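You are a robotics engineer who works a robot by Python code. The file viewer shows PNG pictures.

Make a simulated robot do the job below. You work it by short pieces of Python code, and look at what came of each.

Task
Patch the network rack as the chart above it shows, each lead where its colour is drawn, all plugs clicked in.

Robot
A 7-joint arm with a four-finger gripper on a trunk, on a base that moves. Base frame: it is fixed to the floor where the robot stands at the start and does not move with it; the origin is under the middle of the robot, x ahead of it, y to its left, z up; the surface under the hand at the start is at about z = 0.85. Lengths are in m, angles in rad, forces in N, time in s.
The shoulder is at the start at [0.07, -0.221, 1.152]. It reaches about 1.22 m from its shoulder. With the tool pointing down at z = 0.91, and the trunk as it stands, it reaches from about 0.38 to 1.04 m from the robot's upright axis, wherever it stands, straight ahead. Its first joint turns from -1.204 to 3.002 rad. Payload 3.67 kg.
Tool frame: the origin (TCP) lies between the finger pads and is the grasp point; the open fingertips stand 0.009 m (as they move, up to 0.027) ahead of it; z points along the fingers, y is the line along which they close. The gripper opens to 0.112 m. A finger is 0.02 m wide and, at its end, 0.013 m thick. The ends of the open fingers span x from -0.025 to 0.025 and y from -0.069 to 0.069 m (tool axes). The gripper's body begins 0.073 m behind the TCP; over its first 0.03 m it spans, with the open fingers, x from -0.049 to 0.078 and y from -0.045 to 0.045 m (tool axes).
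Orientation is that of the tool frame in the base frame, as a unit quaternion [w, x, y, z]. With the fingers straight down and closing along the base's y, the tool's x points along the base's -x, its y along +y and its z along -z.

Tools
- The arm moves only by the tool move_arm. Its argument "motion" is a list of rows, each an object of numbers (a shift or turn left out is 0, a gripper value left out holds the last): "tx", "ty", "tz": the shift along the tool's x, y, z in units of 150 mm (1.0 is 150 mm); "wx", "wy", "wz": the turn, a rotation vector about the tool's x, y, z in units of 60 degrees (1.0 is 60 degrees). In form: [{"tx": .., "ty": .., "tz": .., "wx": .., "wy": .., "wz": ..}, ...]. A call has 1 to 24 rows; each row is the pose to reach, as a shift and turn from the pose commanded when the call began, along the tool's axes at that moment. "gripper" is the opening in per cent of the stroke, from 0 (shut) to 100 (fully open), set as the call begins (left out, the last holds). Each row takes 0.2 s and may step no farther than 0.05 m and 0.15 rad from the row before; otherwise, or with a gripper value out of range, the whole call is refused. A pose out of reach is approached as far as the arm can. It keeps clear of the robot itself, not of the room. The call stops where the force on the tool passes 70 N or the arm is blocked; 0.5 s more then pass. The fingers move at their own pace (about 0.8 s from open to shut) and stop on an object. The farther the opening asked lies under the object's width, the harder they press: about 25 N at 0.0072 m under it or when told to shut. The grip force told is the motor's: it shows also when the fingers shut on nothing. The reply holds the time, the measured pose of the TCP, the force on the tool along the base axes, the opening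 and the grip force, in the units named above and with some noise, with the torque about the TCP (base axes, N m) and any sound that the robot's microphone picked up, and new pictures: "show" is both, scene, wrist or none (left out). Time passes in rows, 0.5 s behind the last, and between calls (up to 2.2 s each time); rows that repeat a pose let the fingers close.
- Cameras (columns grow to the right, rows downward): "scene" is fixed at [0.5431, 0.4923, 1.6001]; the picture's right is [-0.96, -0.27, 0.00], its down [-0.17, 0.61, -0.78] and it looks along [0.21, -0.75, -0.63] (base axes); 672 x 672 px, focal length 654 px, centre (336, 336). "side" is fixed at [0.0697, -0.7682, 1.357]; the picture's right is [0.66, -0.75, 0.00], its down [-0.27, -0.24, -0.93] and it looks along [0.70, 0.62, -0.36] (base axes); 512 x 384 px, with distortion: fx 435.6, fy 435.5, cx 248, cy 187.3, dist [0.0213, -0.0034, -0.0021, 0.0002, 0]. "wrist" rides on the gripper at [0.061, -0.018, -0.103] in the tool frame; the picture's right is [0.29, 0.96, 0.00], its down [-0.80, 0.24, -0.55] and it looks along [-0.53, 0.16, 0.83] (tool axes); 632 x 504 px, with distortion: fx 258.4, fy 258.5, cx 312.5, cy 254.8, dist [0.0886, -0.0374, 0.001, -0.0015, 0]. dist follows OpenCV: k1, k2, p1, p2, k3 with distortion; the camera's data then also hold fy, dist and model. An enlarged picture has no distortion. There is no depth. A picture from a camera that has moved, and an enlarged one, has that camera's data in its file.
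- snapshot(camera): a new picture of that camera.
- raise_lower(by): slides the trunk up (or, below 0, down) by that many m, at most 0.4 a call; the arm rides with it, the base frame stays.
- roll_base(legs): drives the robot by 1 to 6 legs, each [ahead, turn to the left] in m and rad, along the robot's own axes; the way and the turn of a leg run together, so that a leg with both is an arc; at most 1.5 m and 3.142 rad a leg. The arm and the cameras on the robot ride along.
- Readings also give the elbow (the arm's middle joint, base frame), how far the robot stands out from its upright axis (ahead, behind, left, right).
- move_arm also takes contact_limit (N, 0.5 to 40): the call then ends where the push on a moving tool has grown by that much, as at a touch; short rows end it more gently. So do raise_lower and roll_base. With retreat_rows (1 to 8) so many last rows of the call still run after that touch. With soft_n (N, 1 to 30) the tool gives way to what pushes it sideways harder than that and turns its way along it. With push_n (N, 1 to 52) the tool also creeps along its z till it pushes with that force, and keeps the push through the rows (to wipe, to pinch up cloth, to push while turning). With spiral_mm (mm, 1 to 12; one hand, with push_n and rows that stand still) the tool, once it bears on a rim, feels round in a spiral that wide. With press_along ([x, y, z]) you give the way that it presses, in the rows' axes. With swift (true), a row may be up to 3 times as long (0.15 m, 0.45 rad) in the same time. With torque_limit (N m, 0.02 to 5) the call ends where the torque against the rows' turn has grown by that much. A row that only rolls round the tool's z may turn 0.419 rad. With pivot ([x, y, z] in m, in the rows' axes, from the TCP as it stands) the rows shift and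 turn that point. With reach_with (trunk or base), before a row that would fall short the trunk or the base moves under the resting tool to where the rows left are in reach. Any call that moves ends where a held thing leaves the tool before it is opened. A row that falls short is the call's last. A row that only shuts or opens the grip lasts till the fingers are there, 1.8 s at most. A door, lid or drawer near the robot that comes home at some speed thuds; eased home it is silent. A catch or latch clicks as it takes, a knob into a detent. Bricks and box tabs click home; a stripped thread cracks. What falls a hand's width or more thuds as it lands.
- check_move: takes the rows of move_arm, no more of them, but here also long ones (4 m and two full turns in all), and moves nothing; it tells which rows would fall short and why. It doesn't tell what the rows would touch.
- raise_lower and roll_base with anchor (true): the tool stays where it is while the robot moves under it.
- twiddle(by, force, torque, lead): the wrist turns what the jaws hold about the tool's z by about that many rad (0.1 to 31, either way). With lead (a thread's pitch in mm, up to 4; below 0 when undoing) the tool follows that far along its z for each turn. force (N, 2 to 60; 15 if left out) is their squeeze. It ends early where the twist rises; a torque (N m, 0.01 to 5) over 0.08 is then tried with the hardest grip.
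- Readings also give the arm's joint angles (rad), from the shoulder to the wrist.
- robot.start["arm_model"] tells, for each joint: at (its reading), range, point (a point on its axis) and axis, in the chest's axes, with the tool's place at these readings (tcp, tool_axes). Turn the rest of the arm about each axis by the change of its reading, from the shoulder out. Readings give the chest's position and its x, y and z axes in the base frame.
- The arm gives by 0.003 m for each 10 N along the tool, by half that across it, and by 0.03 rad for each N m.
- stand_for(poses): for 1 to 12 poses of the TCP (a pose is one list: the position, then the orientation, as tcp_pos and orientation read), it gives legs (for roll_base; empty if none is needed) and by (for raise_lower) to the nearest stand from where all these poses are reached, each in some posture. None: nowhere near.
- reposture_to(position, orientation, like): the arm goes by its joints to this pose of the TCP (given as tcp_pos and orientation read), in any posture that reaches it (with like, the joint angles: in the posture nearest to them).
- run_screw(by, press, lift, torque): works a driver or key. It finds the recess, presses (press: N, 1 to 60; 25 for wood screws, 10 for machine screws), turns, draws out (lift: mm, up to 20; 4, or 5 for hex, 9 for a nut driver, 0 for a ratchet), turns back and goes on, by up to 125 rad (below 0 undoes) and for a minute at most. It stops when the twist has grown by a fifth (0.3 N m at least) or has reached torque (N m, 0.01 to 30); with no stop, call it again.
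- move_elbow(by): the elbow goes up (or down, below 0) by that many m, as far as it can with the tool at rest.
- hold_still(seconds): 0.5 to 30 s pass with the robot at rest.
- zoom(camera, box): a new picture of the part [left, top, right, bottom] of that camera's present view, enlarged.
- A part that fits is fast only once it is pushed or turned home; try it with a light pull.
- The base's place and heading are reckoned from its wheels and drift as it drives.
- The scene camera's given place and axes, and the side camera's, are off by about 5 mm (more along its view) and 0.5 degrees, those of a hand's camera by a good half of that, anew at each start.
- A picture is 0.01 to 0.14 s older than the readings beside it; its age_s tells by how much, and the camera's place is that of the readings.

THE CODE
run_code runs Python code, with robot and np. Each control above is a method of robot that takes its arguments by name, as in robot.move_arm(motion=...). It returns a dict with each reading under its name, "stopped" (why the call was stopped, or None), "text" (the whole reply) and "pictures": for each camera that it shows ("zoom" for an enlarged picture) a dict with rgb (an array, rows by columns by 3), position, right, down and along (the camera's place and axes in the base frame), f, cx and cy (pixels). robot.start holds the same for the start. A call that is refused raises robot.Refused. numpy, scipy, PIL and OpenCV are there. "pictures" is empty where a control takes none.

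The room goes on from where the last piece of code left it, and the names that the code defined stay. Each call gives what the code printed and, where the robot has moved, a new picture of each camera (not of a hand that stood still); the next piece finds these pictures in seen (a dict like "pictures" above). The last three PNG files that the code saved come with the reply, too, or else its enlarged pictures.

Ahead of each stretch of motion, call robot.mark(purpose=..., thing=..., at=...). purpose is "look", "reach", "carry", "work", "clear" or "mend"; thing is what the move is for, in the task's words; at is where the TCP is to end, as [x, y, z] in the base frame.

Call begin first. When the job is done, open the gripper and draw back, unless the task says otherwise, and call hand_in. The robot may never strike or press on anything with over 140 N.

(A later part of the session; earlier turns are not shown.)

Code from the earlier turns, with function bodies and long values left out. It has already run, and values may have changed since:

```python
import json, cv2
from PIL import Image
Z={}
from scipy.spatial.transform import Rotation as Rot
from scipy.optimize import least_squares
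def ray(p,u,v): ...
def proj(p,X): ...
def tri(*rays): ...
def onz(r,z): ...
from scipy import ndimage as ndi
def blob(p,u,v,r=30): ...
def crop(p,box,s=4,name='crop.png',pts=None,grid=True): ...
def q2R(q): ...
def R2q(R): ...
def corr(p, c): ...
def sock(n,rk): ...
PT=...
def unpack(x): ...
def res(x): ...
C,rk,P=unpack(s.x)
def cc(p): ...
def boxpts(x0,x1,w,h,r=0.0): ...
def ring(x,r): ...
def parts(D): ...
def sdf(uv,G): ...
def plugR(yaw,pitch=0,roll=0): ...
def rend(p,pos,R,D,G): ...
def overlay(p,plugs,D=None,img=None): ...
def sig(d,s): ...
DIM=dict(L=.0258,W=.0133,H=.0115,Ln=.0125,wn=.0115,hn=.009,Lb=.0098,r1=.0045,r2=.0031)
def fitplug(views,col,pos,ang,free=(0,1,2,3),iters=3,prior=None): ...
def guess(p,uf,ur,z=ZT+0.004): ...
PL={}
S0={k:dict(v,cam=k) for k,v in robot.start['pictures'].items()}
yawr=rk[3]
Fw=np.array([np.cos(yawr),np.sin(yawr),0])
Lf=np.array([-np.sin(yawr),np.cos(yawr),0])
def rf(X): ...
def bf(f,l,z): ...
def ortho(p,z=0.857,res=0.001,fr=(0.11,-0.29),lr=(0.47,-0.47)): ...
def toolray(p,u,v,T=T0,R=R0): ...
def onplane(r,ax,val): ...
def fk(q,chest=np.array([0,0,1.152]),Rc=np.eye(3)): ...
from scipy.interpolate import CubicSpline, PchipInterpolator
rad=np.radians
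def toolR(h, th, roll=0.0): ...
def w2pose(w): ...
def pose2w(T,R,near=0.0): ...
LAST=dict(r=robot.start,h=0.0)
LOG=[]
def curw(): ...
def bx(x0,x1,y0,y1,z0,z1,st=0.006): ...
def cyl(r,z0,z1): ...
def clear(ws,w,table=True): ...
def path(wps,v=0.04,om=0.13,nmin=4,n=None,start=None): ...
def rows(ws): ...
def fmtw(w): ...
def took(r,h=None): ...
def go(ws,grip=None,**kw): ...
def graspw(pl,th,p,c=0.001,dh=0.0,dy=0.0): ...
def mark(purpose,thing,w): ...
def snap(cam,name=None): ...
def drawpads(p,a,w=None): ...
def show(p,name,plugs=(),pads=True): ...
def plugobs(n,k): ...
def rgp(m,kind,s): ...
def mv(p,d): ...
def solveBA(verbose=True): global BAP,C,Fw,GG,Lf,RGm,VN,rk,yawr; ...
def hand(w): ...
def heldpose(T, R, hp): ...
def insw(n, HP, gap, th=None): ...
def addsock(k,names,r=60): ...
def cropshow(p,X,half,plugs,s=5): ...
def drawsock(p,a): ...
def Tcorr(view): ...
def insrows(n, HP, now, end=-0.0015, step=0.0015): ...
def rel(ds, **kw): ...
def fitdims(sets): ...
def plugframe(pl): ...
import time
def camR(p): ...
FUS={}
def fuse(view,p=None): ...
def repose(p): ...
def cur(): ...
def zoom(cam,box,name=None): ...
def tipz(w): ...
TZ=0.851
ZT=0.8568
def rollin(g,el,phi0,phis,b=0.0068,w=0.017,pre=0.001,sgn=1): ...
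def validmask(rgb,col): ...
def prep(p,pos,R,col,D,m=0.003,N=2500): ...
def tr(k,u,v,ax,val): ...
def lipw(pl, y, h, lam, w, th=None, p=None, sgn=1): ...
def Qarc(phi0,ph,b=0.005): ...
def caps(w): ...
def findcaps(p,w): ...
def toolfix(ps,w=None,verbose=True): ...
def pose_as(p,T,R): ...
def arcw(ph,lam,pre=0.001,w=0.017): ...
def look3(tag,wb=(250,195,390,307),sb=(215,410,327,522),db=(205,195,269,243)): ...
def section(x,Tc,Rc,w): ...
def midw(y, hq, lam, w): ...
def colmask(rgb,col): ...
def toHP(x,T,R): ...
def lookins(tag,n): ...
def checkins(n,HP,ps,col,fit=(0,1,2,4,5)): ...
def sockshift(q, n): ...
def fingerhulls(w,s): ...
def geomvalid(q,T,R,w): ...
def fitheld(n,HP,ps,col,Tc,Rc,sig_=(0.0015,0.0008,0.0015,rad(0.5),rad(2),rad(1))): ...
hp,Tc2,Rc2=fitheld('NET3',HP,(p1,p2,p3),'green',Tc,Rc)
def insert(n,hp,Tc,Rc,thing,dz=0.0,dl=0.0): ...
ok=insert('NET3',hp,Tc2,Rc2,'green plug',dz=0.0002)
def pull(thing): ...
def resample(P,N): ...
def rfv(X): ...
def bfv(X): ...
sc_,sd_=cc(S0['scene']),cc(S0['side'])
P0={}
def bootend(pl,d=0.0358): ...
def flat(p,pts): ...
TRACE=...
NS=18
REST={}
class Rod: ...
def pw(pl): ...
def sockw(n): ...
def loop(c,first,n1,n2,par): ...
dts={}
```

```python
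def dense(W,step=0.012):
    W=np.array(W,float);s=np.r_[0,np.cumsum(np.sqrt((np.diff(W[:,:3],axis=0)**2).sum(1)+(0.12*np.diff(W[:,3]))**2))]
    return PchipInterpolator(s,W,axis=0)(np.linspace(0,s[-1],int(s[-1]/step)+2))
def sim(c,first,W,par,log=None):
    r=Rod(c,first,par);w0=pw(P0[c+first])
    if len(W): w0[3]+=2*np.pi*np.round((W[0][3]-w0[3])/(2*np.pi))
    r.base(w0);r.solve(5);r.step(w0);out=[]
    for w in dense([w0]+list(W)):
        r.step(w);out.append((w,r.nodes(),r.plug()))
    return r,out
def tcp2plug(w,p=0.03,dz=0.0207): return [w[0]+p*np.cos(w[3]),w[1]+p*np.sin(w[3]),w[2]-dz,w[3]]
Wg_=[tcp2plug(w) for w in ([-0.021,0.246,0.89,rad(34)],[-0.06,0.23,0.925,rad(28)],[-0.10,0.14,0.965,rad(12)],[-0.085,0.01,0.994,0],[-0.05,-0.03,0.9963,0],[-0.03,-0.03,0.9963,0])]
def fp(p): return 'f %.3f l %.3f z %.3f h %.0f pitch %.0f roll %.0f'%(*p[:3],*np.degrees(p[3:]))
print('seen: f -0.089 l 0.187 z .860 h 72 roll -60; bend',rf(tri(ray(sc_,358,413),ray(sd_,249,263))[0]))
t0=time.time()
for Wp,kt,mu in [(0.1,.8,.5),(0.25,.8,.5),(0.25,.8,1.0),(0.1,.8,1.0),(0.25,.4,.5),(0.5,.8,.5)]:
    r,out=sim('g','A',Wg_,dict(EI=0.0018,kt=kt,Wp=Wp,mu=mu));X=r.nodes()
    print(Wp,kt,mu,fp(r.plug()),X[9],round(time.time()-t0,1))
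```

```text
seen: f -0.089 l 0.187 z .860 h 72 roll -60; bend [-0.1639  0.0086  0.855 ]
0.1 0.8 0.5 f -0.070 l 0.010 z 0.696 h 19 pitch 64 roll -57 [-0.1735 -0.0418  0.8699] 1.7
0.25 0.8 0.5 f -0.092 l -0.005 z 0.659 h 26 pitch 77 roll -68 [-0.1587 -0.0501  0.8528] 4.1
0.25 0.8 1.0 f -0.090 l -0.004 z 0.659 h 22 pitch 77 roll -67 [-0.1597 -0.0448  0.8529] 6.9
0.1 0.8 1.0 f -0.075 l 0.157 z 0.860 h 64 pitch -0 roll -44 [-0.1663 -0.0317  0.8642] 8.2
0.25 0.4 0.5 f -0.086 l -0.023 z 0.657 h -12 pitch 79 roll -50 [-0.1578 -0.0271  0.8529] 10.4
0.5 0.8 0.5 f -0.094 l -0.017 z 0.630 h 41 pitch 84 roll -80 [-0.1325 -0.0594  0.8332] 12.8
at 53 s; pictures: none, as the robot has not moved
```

```python
import inspect
src='''
def terms(s,q,jac=True):
    X,Rs,A,pts=s.fwd(q);n=s.n;par=s.par;m=len(pts)
    W=np.zeros(m);W[:n-1]=s.l[:-1];W[-1]=par['Wp']
    rad_=np.zeros(m);rad_[:n-1]=0.002;K=400.
    g=np.zeros((m,3));H=np.zeros((m,3,3));E=0.5*(s.kk*q*q).sum()+(W*pts[:,2]).sum();g[:,2]+=W
    ref=pts if s.prev is None else s.prev
    on=(ref[:,0]>-0.262)&((ref[:,2]>TZ-0.02)|(s.prev is None));pen=np.minimum(0,pts[:,2]-rad_-TZ)*on;pen[-1]=0
    E+=0.5*K*(pen**2).sum();g[:,2]+=K*pen;H[:,2,2]+=K*(pen<0);lam=-K*pen
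    ins=(np.abs(ref[:,1])<0.2)&(ref[:,2]<1.03)&(ref[:,0]<0.01)&(pts[:,0]+rad_>0);pen=(pts[:,0]+rad_)*ins
    E+=0.5*K*(pen**2).sum();g[:,0]+=K*pen;H[:,0,0]+=K*ins
    pen=np.maximum(0,np.abs(pts[:,1])-0.447)*np.sign(pts[:,1]);E+=0.5*K*(pen**2).sum();g[:,1]+=K*pen;H[:,1,1]+=K*(pen!=0)
    if s.prev is not None:
        u=(pts-s.prev)[:,:2];r=np.sqrt((u*u).sum(1)+4e-8);c=par['mu']*s.lam
        E+=(c*r).sum();g[:,:2]+=(c/r)[:,None]*u;H[:,0,0]+=c/r;H[:,1,1]+=c/r
    if getattr(s,'pin',None) is not None:
        idx=np.arange(n-1,n+7);u=pts[idx]-s.pin;E+=0.5*K*(u*u).sum();g[idx]+=K*u;H[idx]+=K*np.eye(3)
    if not jac: return E
    th=np.linalg.norm(q,axis=1)[:,None,None]+1e-9;S=np.zeros((n,3,3));S[:,0,1],S[:,0,2],S[:,1,2]=-q[:,2],q[:,1],-q[:,0];S=S-S.transpose(0,2,1)
    Jl=np.eye(3)+(1-np.cos(th))/th**2*S+(th-np.sin(th))/th**3*S@S;ax=(A@Jl).transpose(0,2,1)
    own=np.r_[np.arange(n-1),np.full(m-n+1,n-1)];D=(pts[:,None]-X[None])*(np.arange(n)[None]<=own[:,None])[...,None]
    Jp=np.cross(ax[None],D[:,:,None]).reshape(m,3*n,3)
    G=(s.kk*q).ravel()+np.einsum('mjk,mk->j',Jp,g);HH=np.diag(s.kk.ravel())+np.einsum('mik,mjk->ij',Jp@H,Jp,optimize=True)
    return E,G,HH,lam,pts
'''
exec(src);Rod.terms=terms
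def step(s,w,it=14):
    s.base(w)
    for k in range(3):
        lam,pts=s.solve(it)
        if s.lam is not None: s.lam=0.4*s.lam+0.6*np.minimum(lam,0.6)
    s.prev=pts;s.lam=np.minimum(lam,0.6)
Rod.step=step
def sim(c,first,W,par,stp=0.012):
    r=Rod(c,first,par);w0=pw(P0[c+first])
    if len(W): w0[3]+=2*np.pi*np.round((W[0][3]-w0[3])/(2*np.pi))
    r.base(w0);r.solve(30);r.step(w0);out=[]
    for w in dense([w0]+list(W),stp):
        r.step(w);out.append((w,r.nodes(),r.plug()))
    return r,out
t0=time.time()
for Wp,kt,mu in [(0.1,.8,.5),(0.1,.8,1.0),(0.25,.8,.5),(0.25,.8,1.0),(0.25,.4,.7),(0.5,.8,.5)]:
    r,out=sim('g','A',Wg_,dict(EI=0.0018,kt=kt,Wp=Wp,mu=mu));X=r.nodes()
    print(Wp,kt,mu,fp(r.plug()),X[9],round(time.time()-t0,1))
```

```text
0.1 0.8 0.5 f -0.098 l 0.155 z 0.860 h 72 pitch -0 roll -47 [-0.1661 -0.0438  0.8651] 2.2
0.1 0.8 1.0 f -0.094 l 0.178 z 0.860 h 72 pitch -0 roll -45 [-0.1655 -0.0209  0.863 ] 4.6
0.25 0.8 0.5 f -0.095 l 0.182 z 0.860 h 73 pitch 0 roll -43 [-0.1646 -0.0172  0.8625] 7.0
0.25 0.8 1.0 f -0.077 l 0.219 z 0.860 h 73 pitch 0 roll -46 [-0.1532  0.0206  0.86  ] 9.9
0.25 0.4 0.7 f -0.081 l 0.195 z 0.857 h 70 pitch 0 roll -3 [-0.1599 -0.0011  0.8597] 12.4
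0.5 0.8 0.5 f -0.073 l 0.216 z 0.859 h 71 pitch 0 roll -36 [-0.1531  0.0198  0.8595] 14.4
at 53 s; pictures: none, as the robot has not moved
```

```python
PAR=dict(EI=0.0018,kt=1.0,Wp=0.17,mu=0.8)
GL=loop('g','A','POST','NET3',PAR).nodes()
def fine(X,k=5): return np.concatenate([np.linspace(a,b,k,endpoint=False) for a,b in zip(X[:-1],X[1:])]+[X[-1:]])
def leadpts(o):
    w,X,pl=o;R=Rot.from_euler('ZYX',pl[3:]).as_matrix();return fine(np.r_[X,[pl[:3]+R[:,0]*0.012]])
from scipy.spatial.distance import cdist
RGB=dict(g=(0,150,0),b=(0,70,220),r=(220,0,0),y=(210,170,0))
def plot(out,c,others,name='plan.png',every=8):
    S=900;im=np.full((1000,900,3),255,np.uint8)
    top=lambda X:np.stack([450-X[:,1]*S,110-X[:,0]*S],1);fr=lambda X:np.stack([450-X[:,1]*S,970-(X[:,2]-TZ)*S],1)
    def line(X,col,t=1):
        for m in(top,fr): cv2.polylines(im,[np.round(m(np.array(X))*16).astype(np.int32)],False,col,t,cv2.LINE_AA,4)
    line([[.095,.448,TZ],[-.262,.448,TZ],[-.262,-.448,TZ],[.095,-.448,TZ]],(120,90,40));line([[.1,.2,TZ],[0,.2,TZ],[0,.2,1.03],[0,-.2,1.03],[0,-.2,TZ],[.1,-.2,TZ]],(0,0,0))
    for k,X in others.items(): line(X,RGB[k[0]],3)
    for i in list(range(0,len(out),every))+[len(out)-1]:
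        t=i/len(out);col=tuple(int(a) for a in np.array(RGB[c])*(.3+.7*t)+200*(1-t)*.7);P=leadpts(out[i]);line(P,col,3 if i==len(out)-1 else 1);line(P[-6:],(0,0,0),3)
    line([o[0][:3] for o in out],(255,0,255))
    Image.fromarray(im).save(name)
def report(out,others):
    s='end '+fp(out[-1][2])
    for k,X in others.items():
        d=[cdist(leadpts(o),fine(X)).min() for o in out];s+=' | %s %.3f@%d'%(k,min(d),np.argmin(d))
    s+=' | min f of plug %.3f, max z %.3f, n %d'%(min(o[2][0] for o in out),max(o[2][2] for o in out),len(out));print(s)
def full(c): return np.r_[[rf(P0[c+'A'][:3])],REST[c],[rf(P0[c+'B'][:3])]]
oth=dict(g=GL,y=full('y'),r=full('r'))
d=rad
Wb=[[-0.175,-0.18,0.885,d(-75)],[-0.17,-0.24,1.0,d(-70)],[-0.15,-0.24,1.18,d(-50)],[-0.10,-0.15,1.27,d(-25)],[-0.08,0.05,1.28,d(0)],[-0.06,0.2,1.22,d(0)],[-0.05,0.2,1.1,0],[-0.05,0.13,0.98,0],[-0.04,0.09,0.9,0],sockw('NET2')]
r,out=sim('b','B',Wb,PAR);report(out,oth);plot(out,'b',oth)
for i in range(0,len(out),6):print(i,np.round(out[i][0][:3],3),fp(out[i][2]))
```

```text
end f -0.137 l 0.232 z 0.857 h 69 pitch -0 roll -1 | g 0.020@47 | y 0.047@79 | r 0.086@31 | min f of plug -0.169, max z 0.959, n 109
0 [-0.185 -0.122  0.857] f -0.135 l -0.109 z 0.857 h -75 pitch -1 roll 0
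6 [-0.175 -0.184  0.889] f -0.109 l -0.135 z 0.857 h -58 pitch -0 roll -1
12 [-0.172 -0.227  0.949] f -0.086 l -0.133 z 0.860 h -25 pitch -0 roll -33
18 [-0.169 -0.24   1.018] f -0.081 l -0.129 z 0.860 h -10 pitch 11 roll -53
24 [-0.163 -0.24   1.092] f -0.077 l -0.130 z 0.863 h -5 pitch 31 roll -58
30 [-0.154 -0.24   1.161] f -0.122 l -0.140 z 0.865 h -2 pitch 57 roll -65
36 [-0.135 -0.225  1.218] f -0.166 l -0.137 z 0.897 h 6 pitch 72 roll -72
42 [-0.106 -0.171  1.263] f -0.156 l -0.093 z 0.943 h 19 pitch 72 roll -72
48 [-0.094 -0.113  1.274] f -0.158 l -0.046 z 0.953 h 30 pitch 72 roll -72
54 [-0.088 -0.042  1.278] f -0.164 l 0.011 z 0.957 h 41 pitch 72 roll -72
60 [-0.082  0.031  1.28 ] f -0.164 l 0.075 z 0.959 h 47 pitch 72 roll -72
66 [-0.074  0.108  1.272] f -0.156 l 0.152 z 0.951 h 48 pitch 72 roll -72
72 [-0.064  0.184  1.241] f -0.146 l 0.229 z 0.921 h 48 pitch 72 roll -72
78 [-0.057  0.2    1.196] f -0.138 l 0.244 z 0.875 h 48 pitch 72 roll -72
84 [-0.05   0.2    1.117] f -0.138 l 0.241 z 0.864 h 26 pitch 62 roll -55
90 [-0.05   0.182  1.052] f -0.140 l 0.237 z 0.863 h 38 pitch 43 roll -40
96 [-0.05   0.137  0.991] f -0.142 l 0.233 z 0.860 h 62 pitch 8 roll -48
102 [-0.046  0.098  0.918] f -0.135 l 0.229 z 0.857 h 60 pitch -1 roll -5
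108 [0.    0.09  0.895] f -0.137 l 0.232 z 0.857 h 69 pitch -0 roll -1
at 53 s; pictures: plan.png
```

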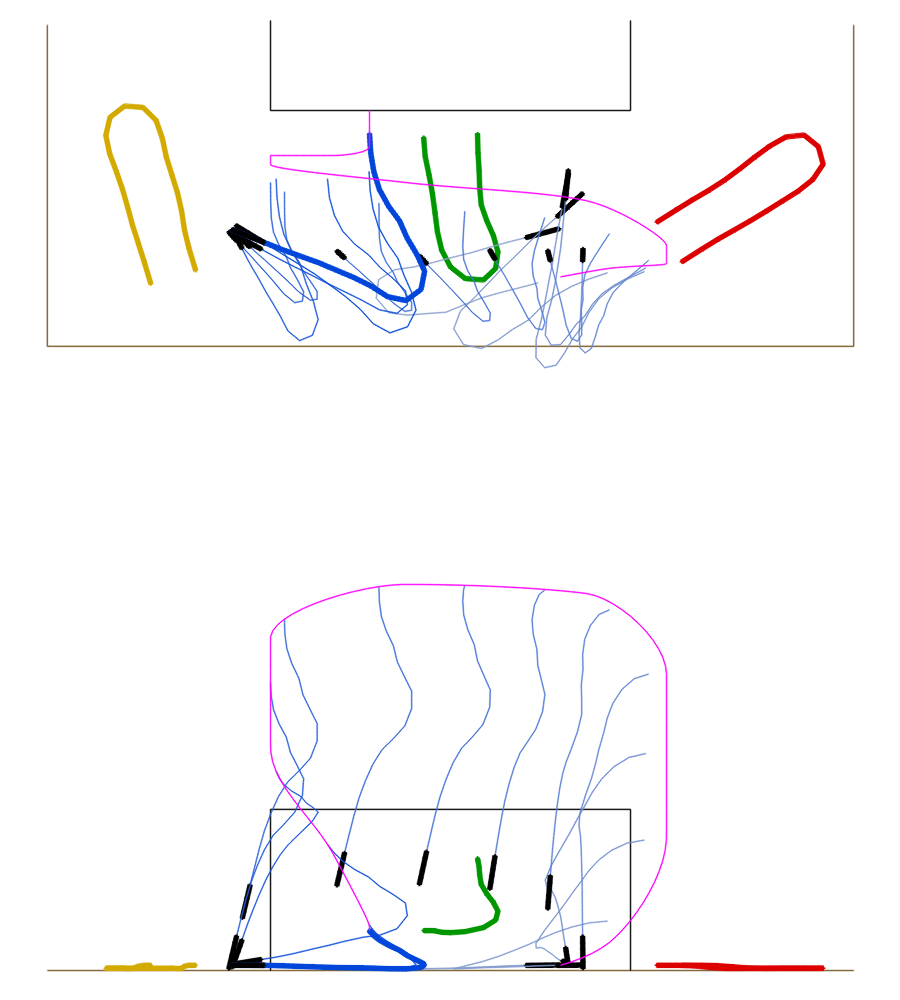

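```python
def refine(X,ps,col,lo=2,hi=-2):
    # pull the model's nodes onto the cable in the pictures
    X0=X.copy();qs=[cc(p) for p in ps];ds=[]
    for p in ps:
        m=colmask(p['rgb'],col)>0.5;ds.append(ndi.gaussian_filter(ndi.distance_transform_edt(~m)-ndi.distance_transform_edt(m),1.0))
    n=len(X);K=np.array([np.interp(np.arange(n),np.linspace(0,n-1,7),e) for e in np.eye(7)]).T[:,1:-1]
    def f(y):
        Y=fine(X0+K@y.reshape(-1,3),2);r=[y/0.02]
        for q,d in zip(qs,ds):
            uv=proj(q,bfv(Y));v=ndi.map_coordinates(d,uv[:,::-1].T,order=1,mode='nearest');r.append((v+3).clip(0)/(q['f']*0.002))
        return np.concatenate(r)
    s=least_squares(f,np.zeros(15),loss='cauchy',f_scale=1.5,x_scale=0.005,diff_step=None)
    return X0+K@s.x.reshape(-1,3)
def drawlead(p,X):
    a=p['rgb'].copy();cv2.polylines(a,[np.round(proj(cc(p),bfv(X))*16).astype(np.int32)],False,(255,0,255),1,cv2.LINE_AA,4);return a
GL=refine(GL,[Z['s20'],Z['d20']],'green');print(np.round(GL,3))
Image.fromarray(drawlead(Z['s20'],GL)).save('o0.png');Image.fromarray(drawlead(Z['d20'],GL)).save('o1.png')
CAB=dict(g=GL,y=full('y'),r=full('r'))
from scipy.spatial import cKDTree
def cabclear(ws,w,cabs,skip=0):
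    H=hand(w);out={};B=np.stack([Fw,Lf,[0,0,1]],1)
    for k,X in cabs.items():
        t=cKDTree(fine(X))
        for i,wp in enumerate(ws):
            if i<skip: continue
            T,R=w2pose(wp)
            for pn,P in H.items():
                dd=t.query((P@R.T+T-np.r_[rk[:2],0])@B)[0].min()-0.002
                if dd<out.get(k,(9,))[0]: out[k]=(round(float(dd),3),pn,i)
    return out
pB=zoom('scene',[350,340,430,420],'s21');pD=zoom('side',[250,268,314,316],'d21')
for n in('bA','bB'):
    PL[n],e=fitplug([cc(pB),cc(pD)],'blue',P0[n][:3],P0[n][3:]);print(n,rf(PL[n][:3]),np.degrees(PL[n][3]-yawr))
TH=rad(7);PP=0.0135
g=graspw(PL['bB'],TH,PP,c=0.0);hov=g+[0,0,0.03,0,0,0];w0=curw()
ws=np.r_[[w0],path([w0+[-0.004,0,0.02,0,0,0],[-0.075,0.03,0.985,rad(-5),TH,0],[-0.15,-0.02,1.0,rad(-42),TH,0],hov+[0,0.004,0.045,rad(4),0,0],hov],v=0.03)]
print(len(ws),clear(ws,0.03),cabclear(ws,0.03,CAB,skip=3),cabclear([g],0.03,CAB));print(robot.check_move(motion=rows(ws))['text'])
```

```text
[[-0.026 -0.03   0.975]
 [-0.051 -0.031  0.972]
 [-0.074 -0.032  0.964]
 [-0.097 -0.033  0.955]
 [-0.11  -0.032  0.947]
 [-0.121 -0.036  0.939]
 [-0.133 -0.041  0.931]
 [-0.152 -0.045  0.92 ]
 [-0.172 -0.042  0.908]
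 [-0.187 -0.028  0.898]
 [-0.186 -0.009  0.893]
 [-0.174  0.006  0.891]
 [-0.157  0.015  0.891]
 [-0.143  0.02   0.89 ]
 [-0.129  0.023  0.89 ]
 [-0.114  0.027  0.889]
 [-0.086  0.028  0.891]
 [-0.058  0.03   0.893]
 [-0.03   0.03   0.895]]
bA [-0.1348 -0.109   0.8567] -75.57709048038755
bB [-0.1849 -0.1221  0.8567] -75.24097196066448
18 {'rack': (0.0035, 'box', 0), 'back': (0.0965, 'box', 0), 'left': (0.3555, 'wrist', 5), 'right': (0.3241, 'box', 17), 'table': (0.0292, 'fingers', 17)} {'g': (0.007, 'fingers', 17), 'y': (0.251, 'fingers', 3), 'r': (0.134, 'fingers', 17)} {'g': (0.0, 'fingers', 0), 'y': (0.284, 'cam', 0), 'r': (0.131, 'fingers', 0)}
every row is in reach
at 53 s; pictures: scene, wrist, side, o0.png, o1.png
```

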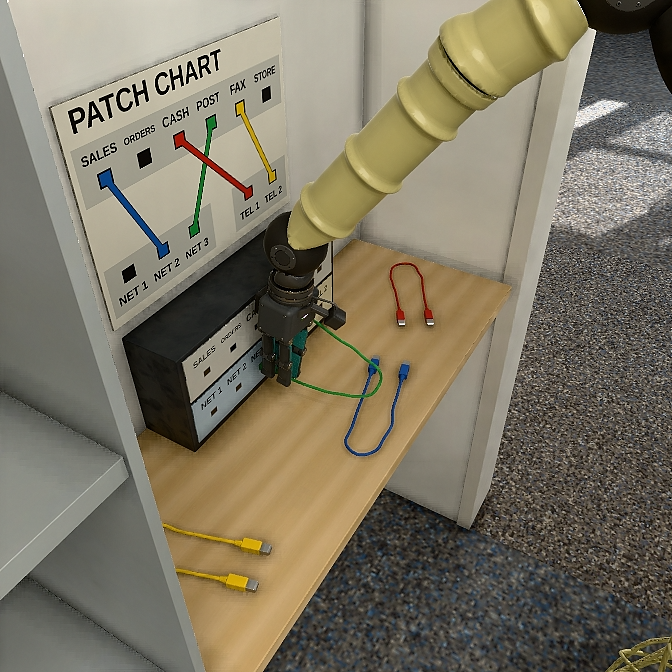

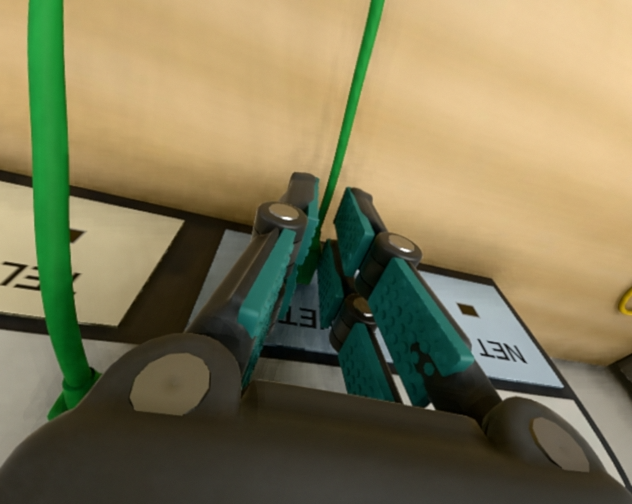

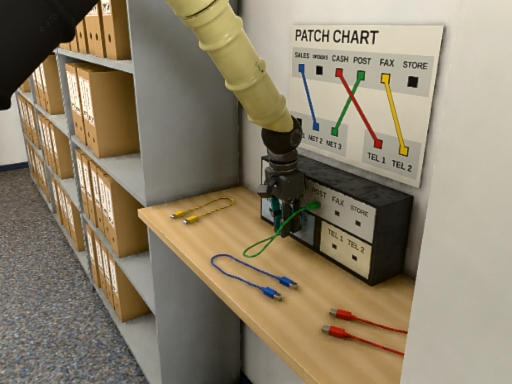

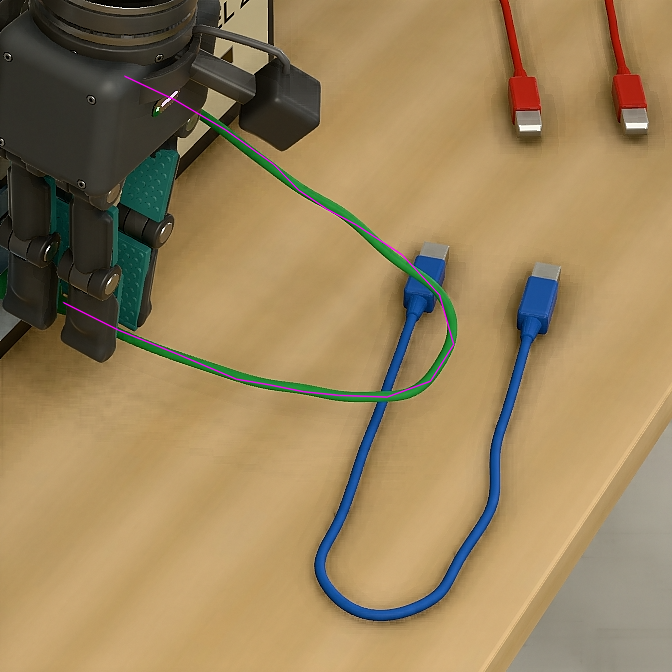

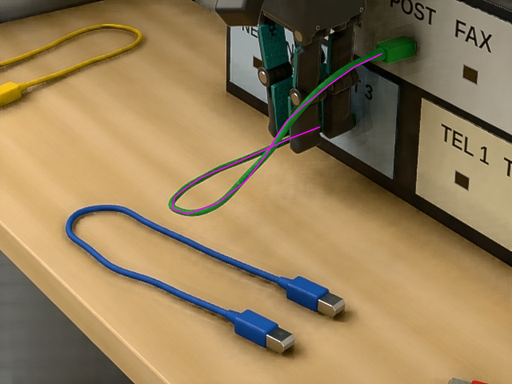

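```python
P,ef,el=plugframe(PL['bB'])
hov=g+np.r_[ef*0.008+[0,0,0.028],0,0,0]
ws=np.r_[[w0],path([w0+[-0.004,0,0.02,0,0,0],[-0.075,0.03,0.985,rad(-5),TH,0],[-0.15,-0.02,1.0,rad(-42),TH,0],hov+[0,0.0,0.045,rad(4),0,0],hov],v=0.03)]
print(len(ws),cabclear(ws,0.024,CAB,skip=3),cabclear([g],0.024,CAB))
mark('reach','blue lead, first plug',g)
r=go(ws,grip=0.024)
def lookplug(tag,pl):
    X=pl[:3]+[0,0,0.03]-plugR(*pl[3:])[:,0]*0.025
    u,v=proj(sc_,X)[0];a=zoom('scene',[u-56,v-56,u+56,v+56],'s'+tag)
    u,v=proj(sd_,X)[0];b=zoom('side',[u-48,v-40,u+48,v+32],'d'+tag)
    c=zoom('wrist',[240,175,390,295],'w'+tag)
    return c,a,b
def checkplug(n,ps,col):
    Tc,Rc=toolfix(ps[1:])
    q=cc(pose_as(ps[0],Tc,Rc));q['valid']=geomvalid(q,Tc,Rc,LAST['r']['opening'])
    x,e=fitplug([q],col,PL[n][:3],PL[n][3:],free=(0,1,3));print('wrist view puts the plug at',rf(x[:3]),np.degrees(x[3]-yawr),'room cameras',rf(PL[n][:3]),np.degrees(PL[n][3]-yawr))
    for i,p in enumerate(ps): show(pose_as(p,Tc,Rc),f'o{i}.png',[(PL[n][:3],plugR(*PL[n][3:]))])
    return Tc,Rc,x
ps=lookplug('22',PL['bB']);Tc,Rc,xw=checkplug('bB',ps,'blue')
```

```text
18 {'g': (0.011, 'fingers', 17), 'y': (0.253, 'fingers', 3), 'r': (0.126, 'fingers', 17)} {'g': (-0.0, 'fingers', 0), 'y': (0.284, 'cam', 0), 'r': (0.131, 'fingers', 0)}
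t 57.2 f -0.1939 l -0.0903 z 0.9083 h -75.30 th 6.86 roll 0.07 | F(f,l,z) [-0.  -0.3 -0.3] | open 0.0238 grip 0.0 | stopped None
  q [2.457, -0.218, -0.25, 2.051, 0.457, -0.48, 1.112] torque [0.03, 0.01, -0.02]
  > joints allow a turn about the tool's z of: [0.175, -5.585]
toolfix 4 caps; shift (f,l,z) mm [ 0.54 -0.01  0.12] rot [-1.8 -1.3  1.7] res [-0.9 -0.8 -1.3 -2.3 -1.7  1.7 -0.9  0.5]
wrist view puts the plug at [-0.1845 -0.1224  0.8567] -75.4011080573587 room cameras [-0.1849 -0.1221  0.8567] -75.24097196066448
at 57 s; pictures: scene, wrist, side, o0.png, o1.png, o2.png
```

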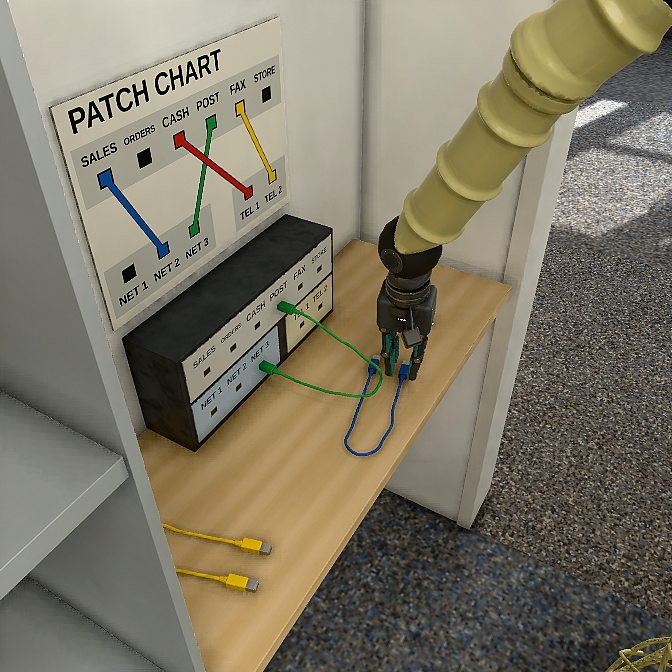

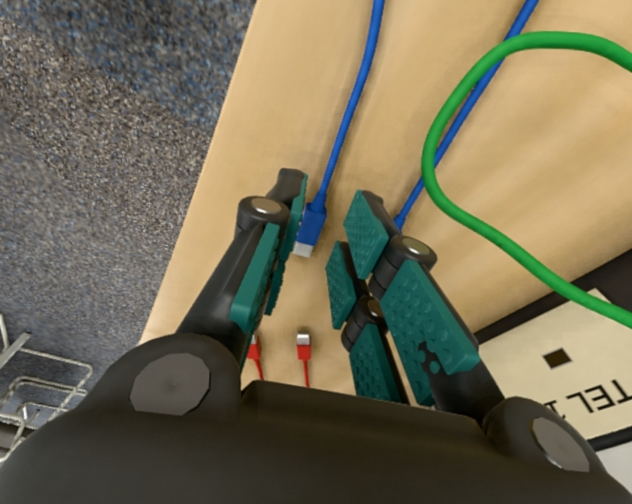

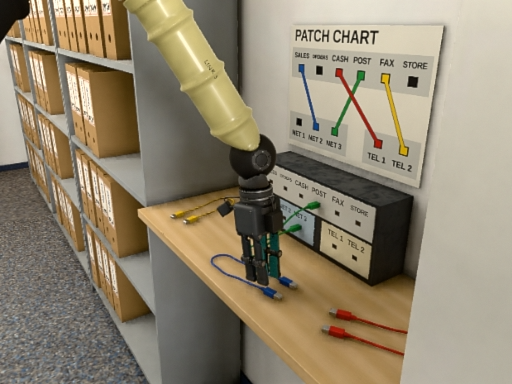

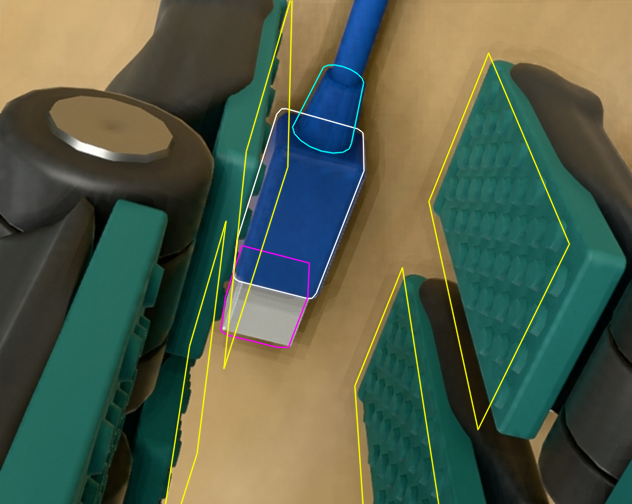

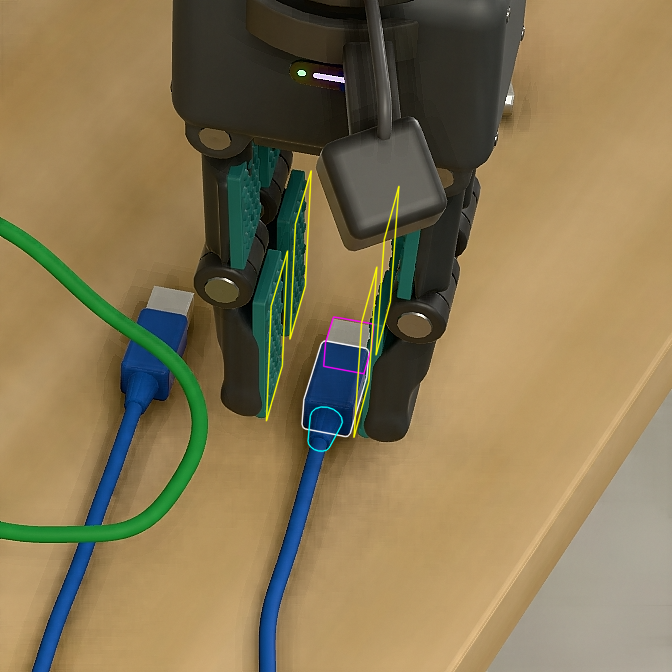

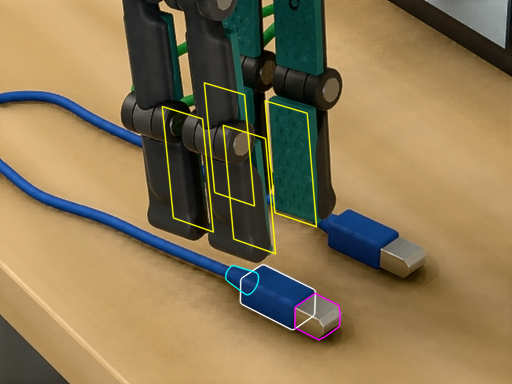

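```python
def grasp(g,Tc,Rc,thing,via=None):
    FUS[len(LOG)]=(Tc,Rc,True)
    mark('reach',thing,g);w0=curw()
    mid=g+[0,0,0.008,0,0,0] if via is None else via
    ws=np.r_[path([mid,g+[0,0,0.0015,0,0,0]],n=5),[g]]
    r=go(ws)
    r=took(robot.move_arm(motion=[dict(tz=0.0)]*2,gripper=0))
    return r
r=grasp(g,Tc,Rc,'blue lead, first plug',via=g+np.r_[ef*0.002+[0,0,0.008],0,0,0])
ps=lookplug('23',PL['bB'])
def heldfit(n,ps,col):
    Tc,Rc=toolfix(ps[1:]);qs=[]
    for p in ps:
        q=cc(pose_as(p,Tc,Rc));q['valid']=geomvalid(q,Tc,Rc,0.014);qs.append(q)
    x0=PL[n].copy();x0[3]=pose2w(Tc,Rc,LAST['h'])[3]+yawr;x0[4:]=0;x0[2]=ZT
    x,e=fitplug(qs,col,x0[:3],x0[3:],free=(0,1))
    HP=toHP(x,Tc,Rc);print('HP',HP[:3],np.degrees(HP[3:]))
    Image.fromarray(np.hstack([cv2.resize(overlay(q,[(x[:3],plugR(*x[3:]))]),(int(480*q['rgb'].shape[1]/q['rgb'].shape[0]),480)) for q in qs[:2]])).save('o0.png')
    FUS[len(LOG)]=(Tc,Rc,True)
    return HP
HP=heldfit('bB',ps,'blue')
```

```text
t 58.9 f -0.1977 l -0.0823 z 0.8807 h -75.43 th 6.97 roll 0.05 | F(f,l,z) [-0.6 -0.3  0.8] | open 0.0238 grip 0.0 | stopped None
  q [2.416, -0.216, -0.229, 2.053, 0.475, -0.433, 1.117] torque [-0.03, -0.01, -0.03]
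  > joints allow a turn about the tool's z of: [0.349, -5.585]
t 59.6 f -0.1971 l -0.0823 z 0.8801 h -75.28 th 6.77 roll 0.07 | F(f,l,z) [-0.1 -0.   0.4] | open 0.0138 grip 24.9 | stopped None
  q [2.414, -0.216, -0.229, 2.051, 0.475, -0.433, 1.115] torque [0.01, 0.03, 0.02]
  > mean force: [0.03, 0.03, -0.12]
  > joints allow a turn about the tool's z of: [0.349, -5.585]
toolfix 6 caps; shift (f,l,z) mm [-0.29  0.03  0.17] rot [-1.6  2.   2.9] res [-0.8 -0.5 -3.3 -2.5  0.9 -0.9 -0.6  0.2 -0.9  1.4 -1.6  1. ]
HP [-0.0377 -0.0003  0.0281] [0.     6.8614 0.0397]
at 60 s; pictures: scene, wrist, side, o0.png
```

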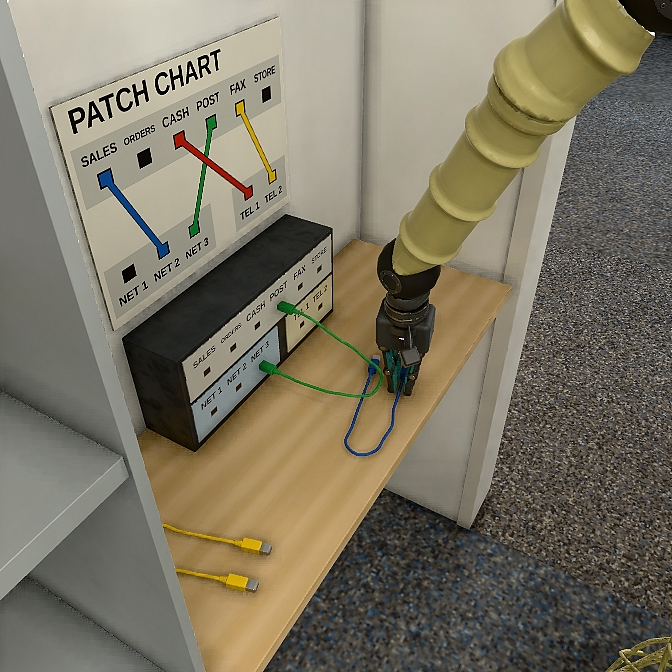

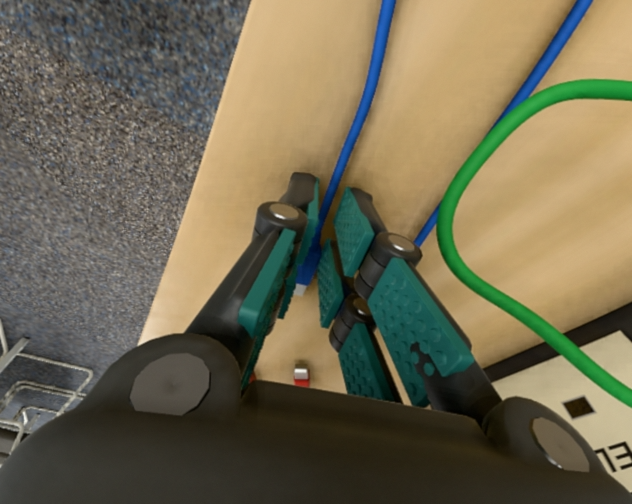

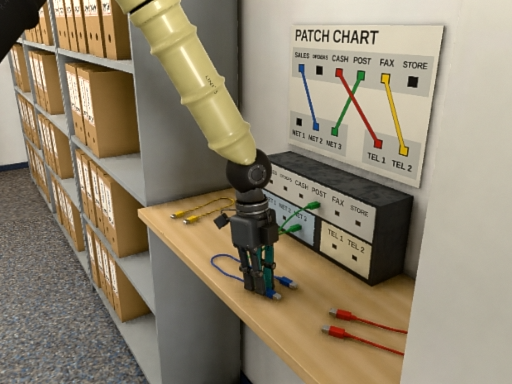

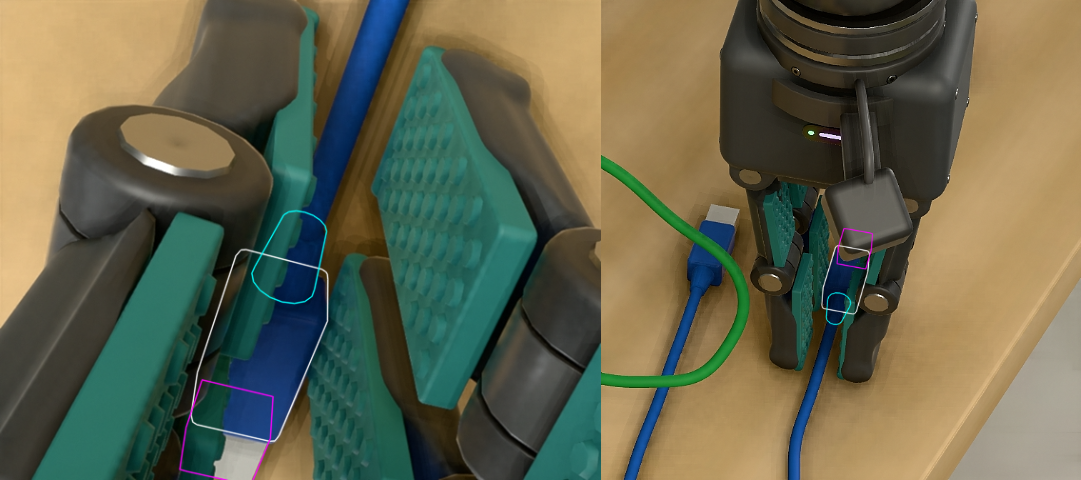

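```python
def plug2tcp(w,hp):
    R=plugR(w[3]+yawr)@plugR(*hp[3:]).T@np.diag([-1,1,-1.]);return pose2w(bf(*w[:3])-R@hp[:3],R,near=w[3])
def tcp2plugw(w,hp):
    T,R=w2pose(w);pos,Rp=heldpose(T,R,hp);return np.r_[rf(pos),w[3]]
oth=dict(g=GL,y=full('y'),r=full('r'))
A1=[[-0.178,-0.155,0.872,d(-75)],[-0.17,-0.225,0.98,d(-68)],[-0.15,-0.215,1.15,d(-48)],[-0.125,-0.12,1.255,d(-25)],[-0.11,0.04,1.268,d(-5)],[-0.06,0.175,1.225,0]]
A2=[[-0.035,0.18,1.12,0],[-0.04,0.135,0.99,0],[-0.036,0.095,0.912,0],sockw('NET2')-[0.0205,0,0,0]]
ws1=path([plug2tcp(w,HP) for w in A1],v=0.046);ws2=path([plug2tcp(w,HP) for w in A2],v=0.035,start=ws1[-1])
print(len(ws1),len(ws2),np.linalg.norm(np.diff(ws1[:,:3],axis=0),axis=1).max())
Wb=[tcp2plugw(w,HP) for w in np.r_[ws1,ws2]]+[sockw('NET2')]
for par in (dict(PAR,Wp=0.1,mu=0.5),dict(PAR,Wp=0.28,mu=1.0),PAR):
    r_,out=sim('b','B',Wb,par);report(out,oth)
plot(out,'b',oth)
print(clear(ws1,0.014),clear(ws2,0.014),cabclear(np.r_[ws1,ws2],0.014,CAB))
print(robot.check_move(motion=rows(ws1))['text'])
```

```text
21 14 0.04372893856037462
end f -0.075 l 0.253 z 0.857 h 50 pitch -1 roll -1 | g 0.022@41 | y 0.040@90 | r 0.081@7 | min f of plug -0.173, max z 0.970, n 102
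end f -0.143 l 0.191 z 0.857 h 69 pitch -0 roll -1 | g 0.004@93 | y 0.082@71 | r 0.099@8 | min f of plug -0.198, max z 0.927, n 102
end f -0.126 l 0.217 z 0.857 h 65 pitch -0 roll -1 | g 0.014@42 | y 0.066@93 | r 0.089@6 | min f of plug -0.189, max z 0.947, n 102
{'rack': (0.1384, 'body', 3), 'back': (0.1552, 'box', 20), 'left': (0.2125, 'wrist', 20), 'right': (0.2174, 'body', 8), 'table': (0.0025, 'fingers', 0)} {'rack': (0.0227, 'box', 13), 'back': (0.1157, 'box', 13), 'left': (0.2076, 'wrist', 3), 'right': (0.4774, 'wrist', 13), 'table': (0.0388, 'fingers', 13)} {'g': (0.009, 'fingers', 0), 'y': (0.184, 'fingers', 30), 'r': (0.085, 'fingers', 2)}
every row is in reach
at 60 s; pictures: scene, wrist, side, plan.png
```

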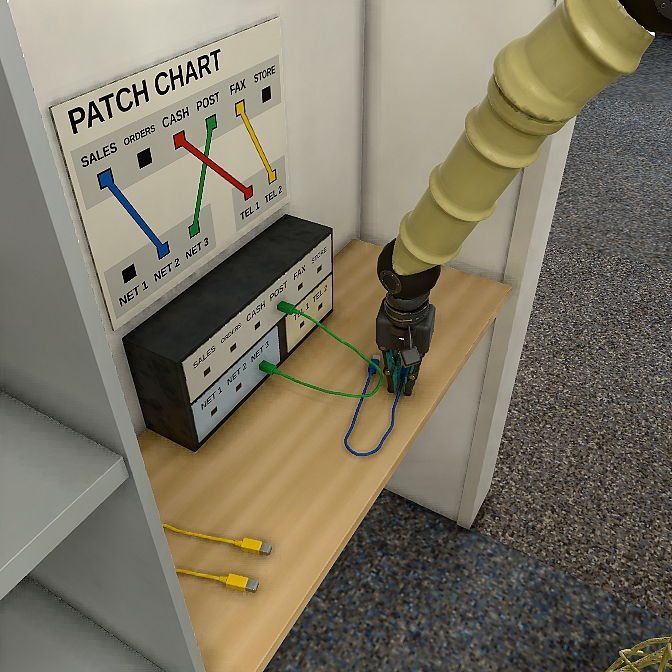

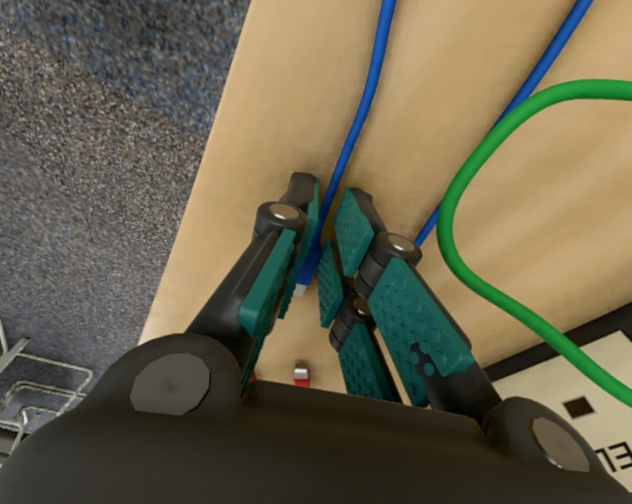

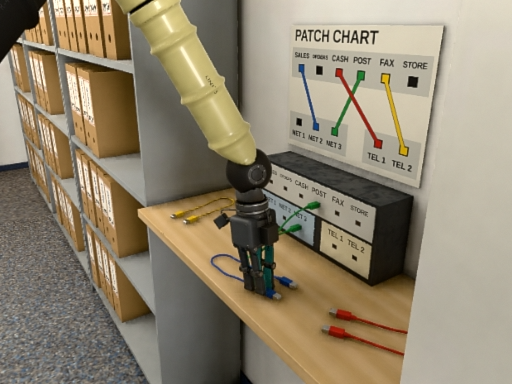

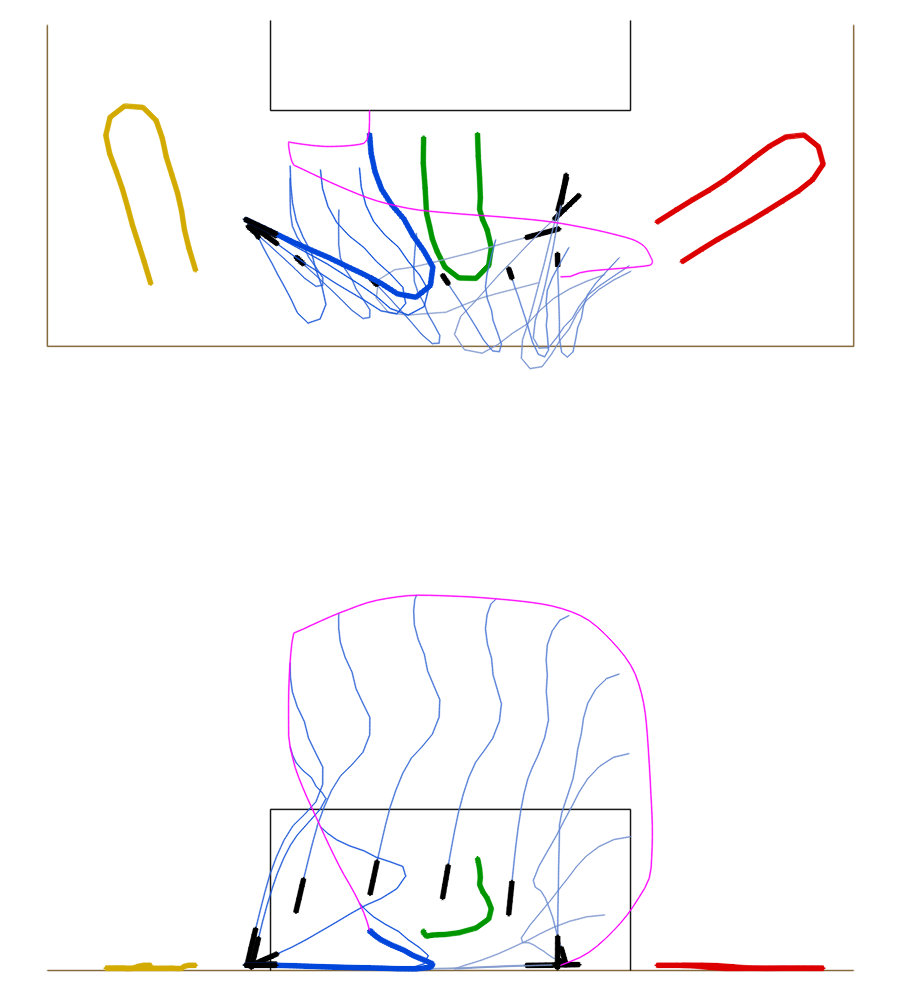

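```python
A1=[[-0.178,-0.155,0.872,d(-75)],[-0.17,-0.225,0.98,d(-68)],[-0.15,-0.215,1.16,d(-48)],[-0.125,-0.12,1.268,d(-25)],[-0.11,0.04,1.28,d(-5)],[-0.06,0.175,1.24,0]]
ws1=path([plug2tcp(w,HP) for w in A1],v=0.042);print(len(ws1),robot.check_move(motion=rows(ws1))['text'])
mark('carry','blue lead, first plug to NET 2',insw('NET2',HP,0))
r=go(ws1,contact_limit=None) if False else go(ws1)
print(r['elbow'],r['trunk travel left (down, up)'])
p1=zoom('scene',[130,150,450,520],'s24');p2=zoom('side',[130,40,370,260],'d24')
```

```text
22 every row is in reach
t 64.5 f -0.0983 l 0.1770 z 1.2610 h 0.19 th 6.77 roll -0.42 | F(f,l,z) [ 1.1  1.  -0.4] | open 0.0144 grip 24.5 | stopped None
  q [2.69, -0.197, 0.094, 1.412, 0.084, -1.154, 0.414] torque [-0.05, 0.01, 0.01]
  > joints allow a turn about the tool's z of: [0.175, -4.189]
[0.3269, -0.1167, 1.5943] [-0.6, 0.24]
at 66 s; pictures: scene, wrist, side, 172_zoom.png, 173_zoom.png
```

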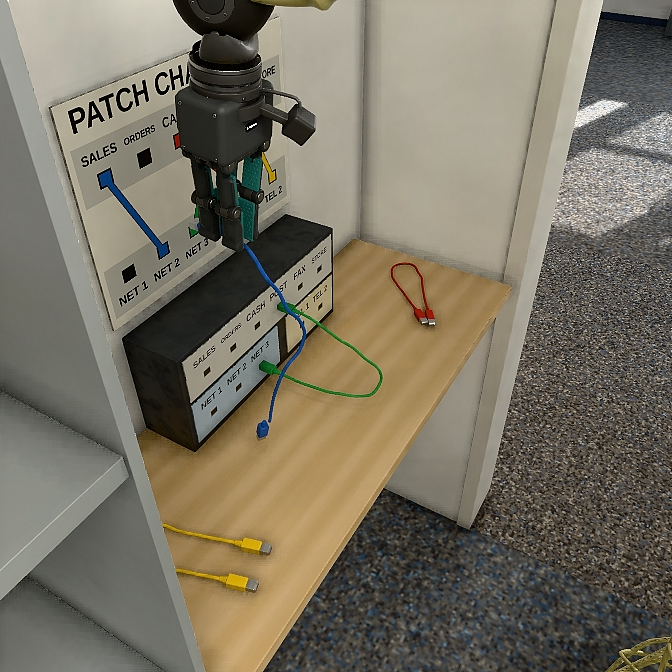

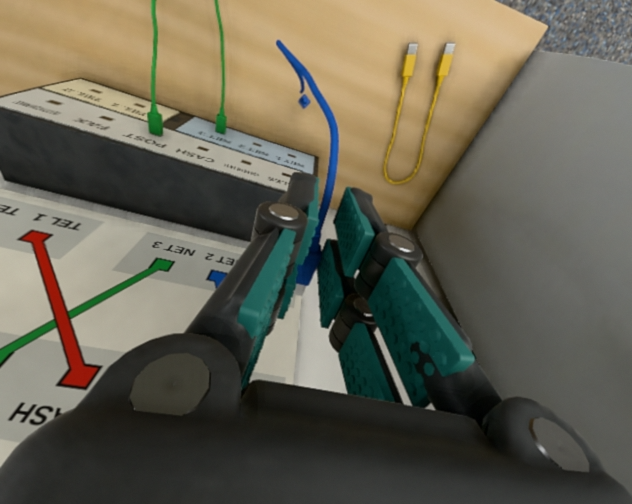

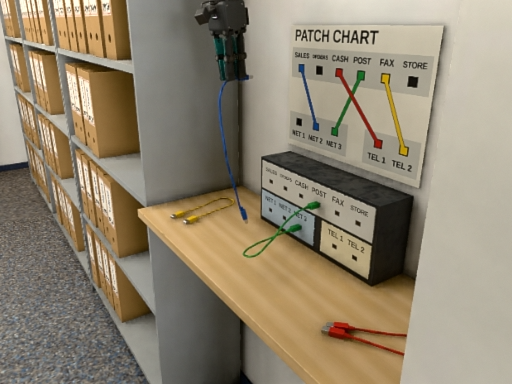

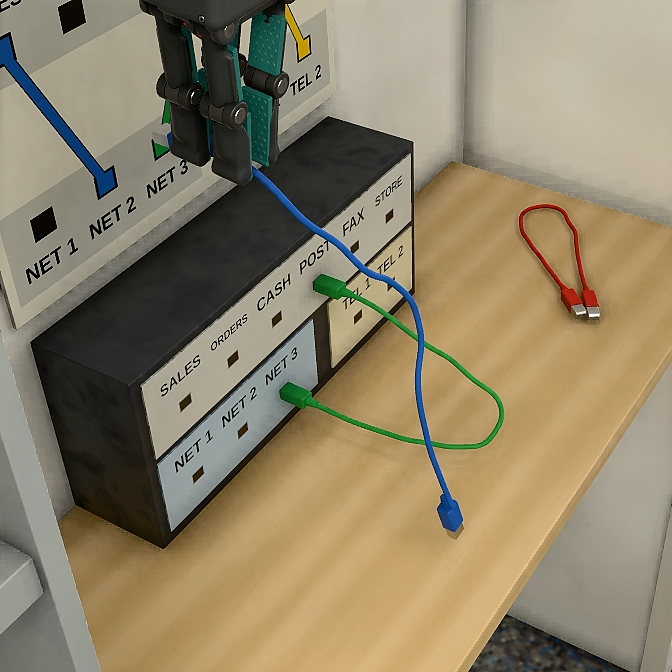

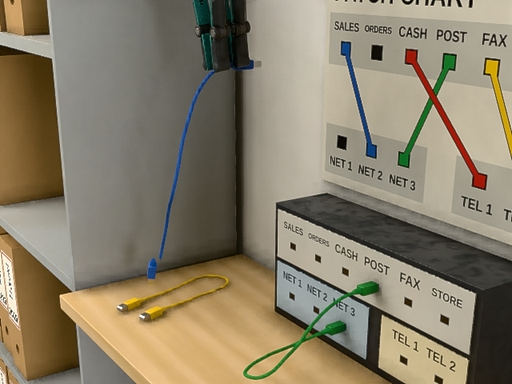

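```python
def freeplug(col,ps):
    # lowest coloured blob of the hanging lead in the room cameras
    out=[]
    for p in ps:
        m=colmask(p['rgb'],col)>0.6;dt=ndi.distance_transform_edt(m)
        dt[:int(p['ymin'])]=0;v,u=np.unravel_index(np.argmax(ndi.gaussian_filter(dt,1.5)),dt.shape);out.append(ray(cc(p),u,v))
    X,e=tri(*out);return rf(X),e[0]
for i in range(6):
    r=robot.hold_still(seconds=0.9);LOG.append(r);LAST['r']=r
    a=zoom('scene',[150,330,400,580]);b=zoom('side',[150,150,310,270]);a['ymin']=0;b['ymin']=0
    X,e=freeplug('blue',(a,b));print(r['time'],X,round(e,4))
```

```text
69.9 [-0.1515  0.2136  0.9101] 0.0569
72.4 [-0.123   0.2018  0.8917] 0.0365
74.8 [-0.1942  0.1853  0.9257] 0.0071
77.3 [-0.1179  0.2127  0.8875] 0.01
79.8 [-0.1714  0.1907  0.9023] 0.0014
82.2 [-0.1574  0.1957  0.9014] 0.0003
at 83 s; pictures: scene, wrist, side, 189_zoom.png, 191_zoom.png, 192_zoom.png
```

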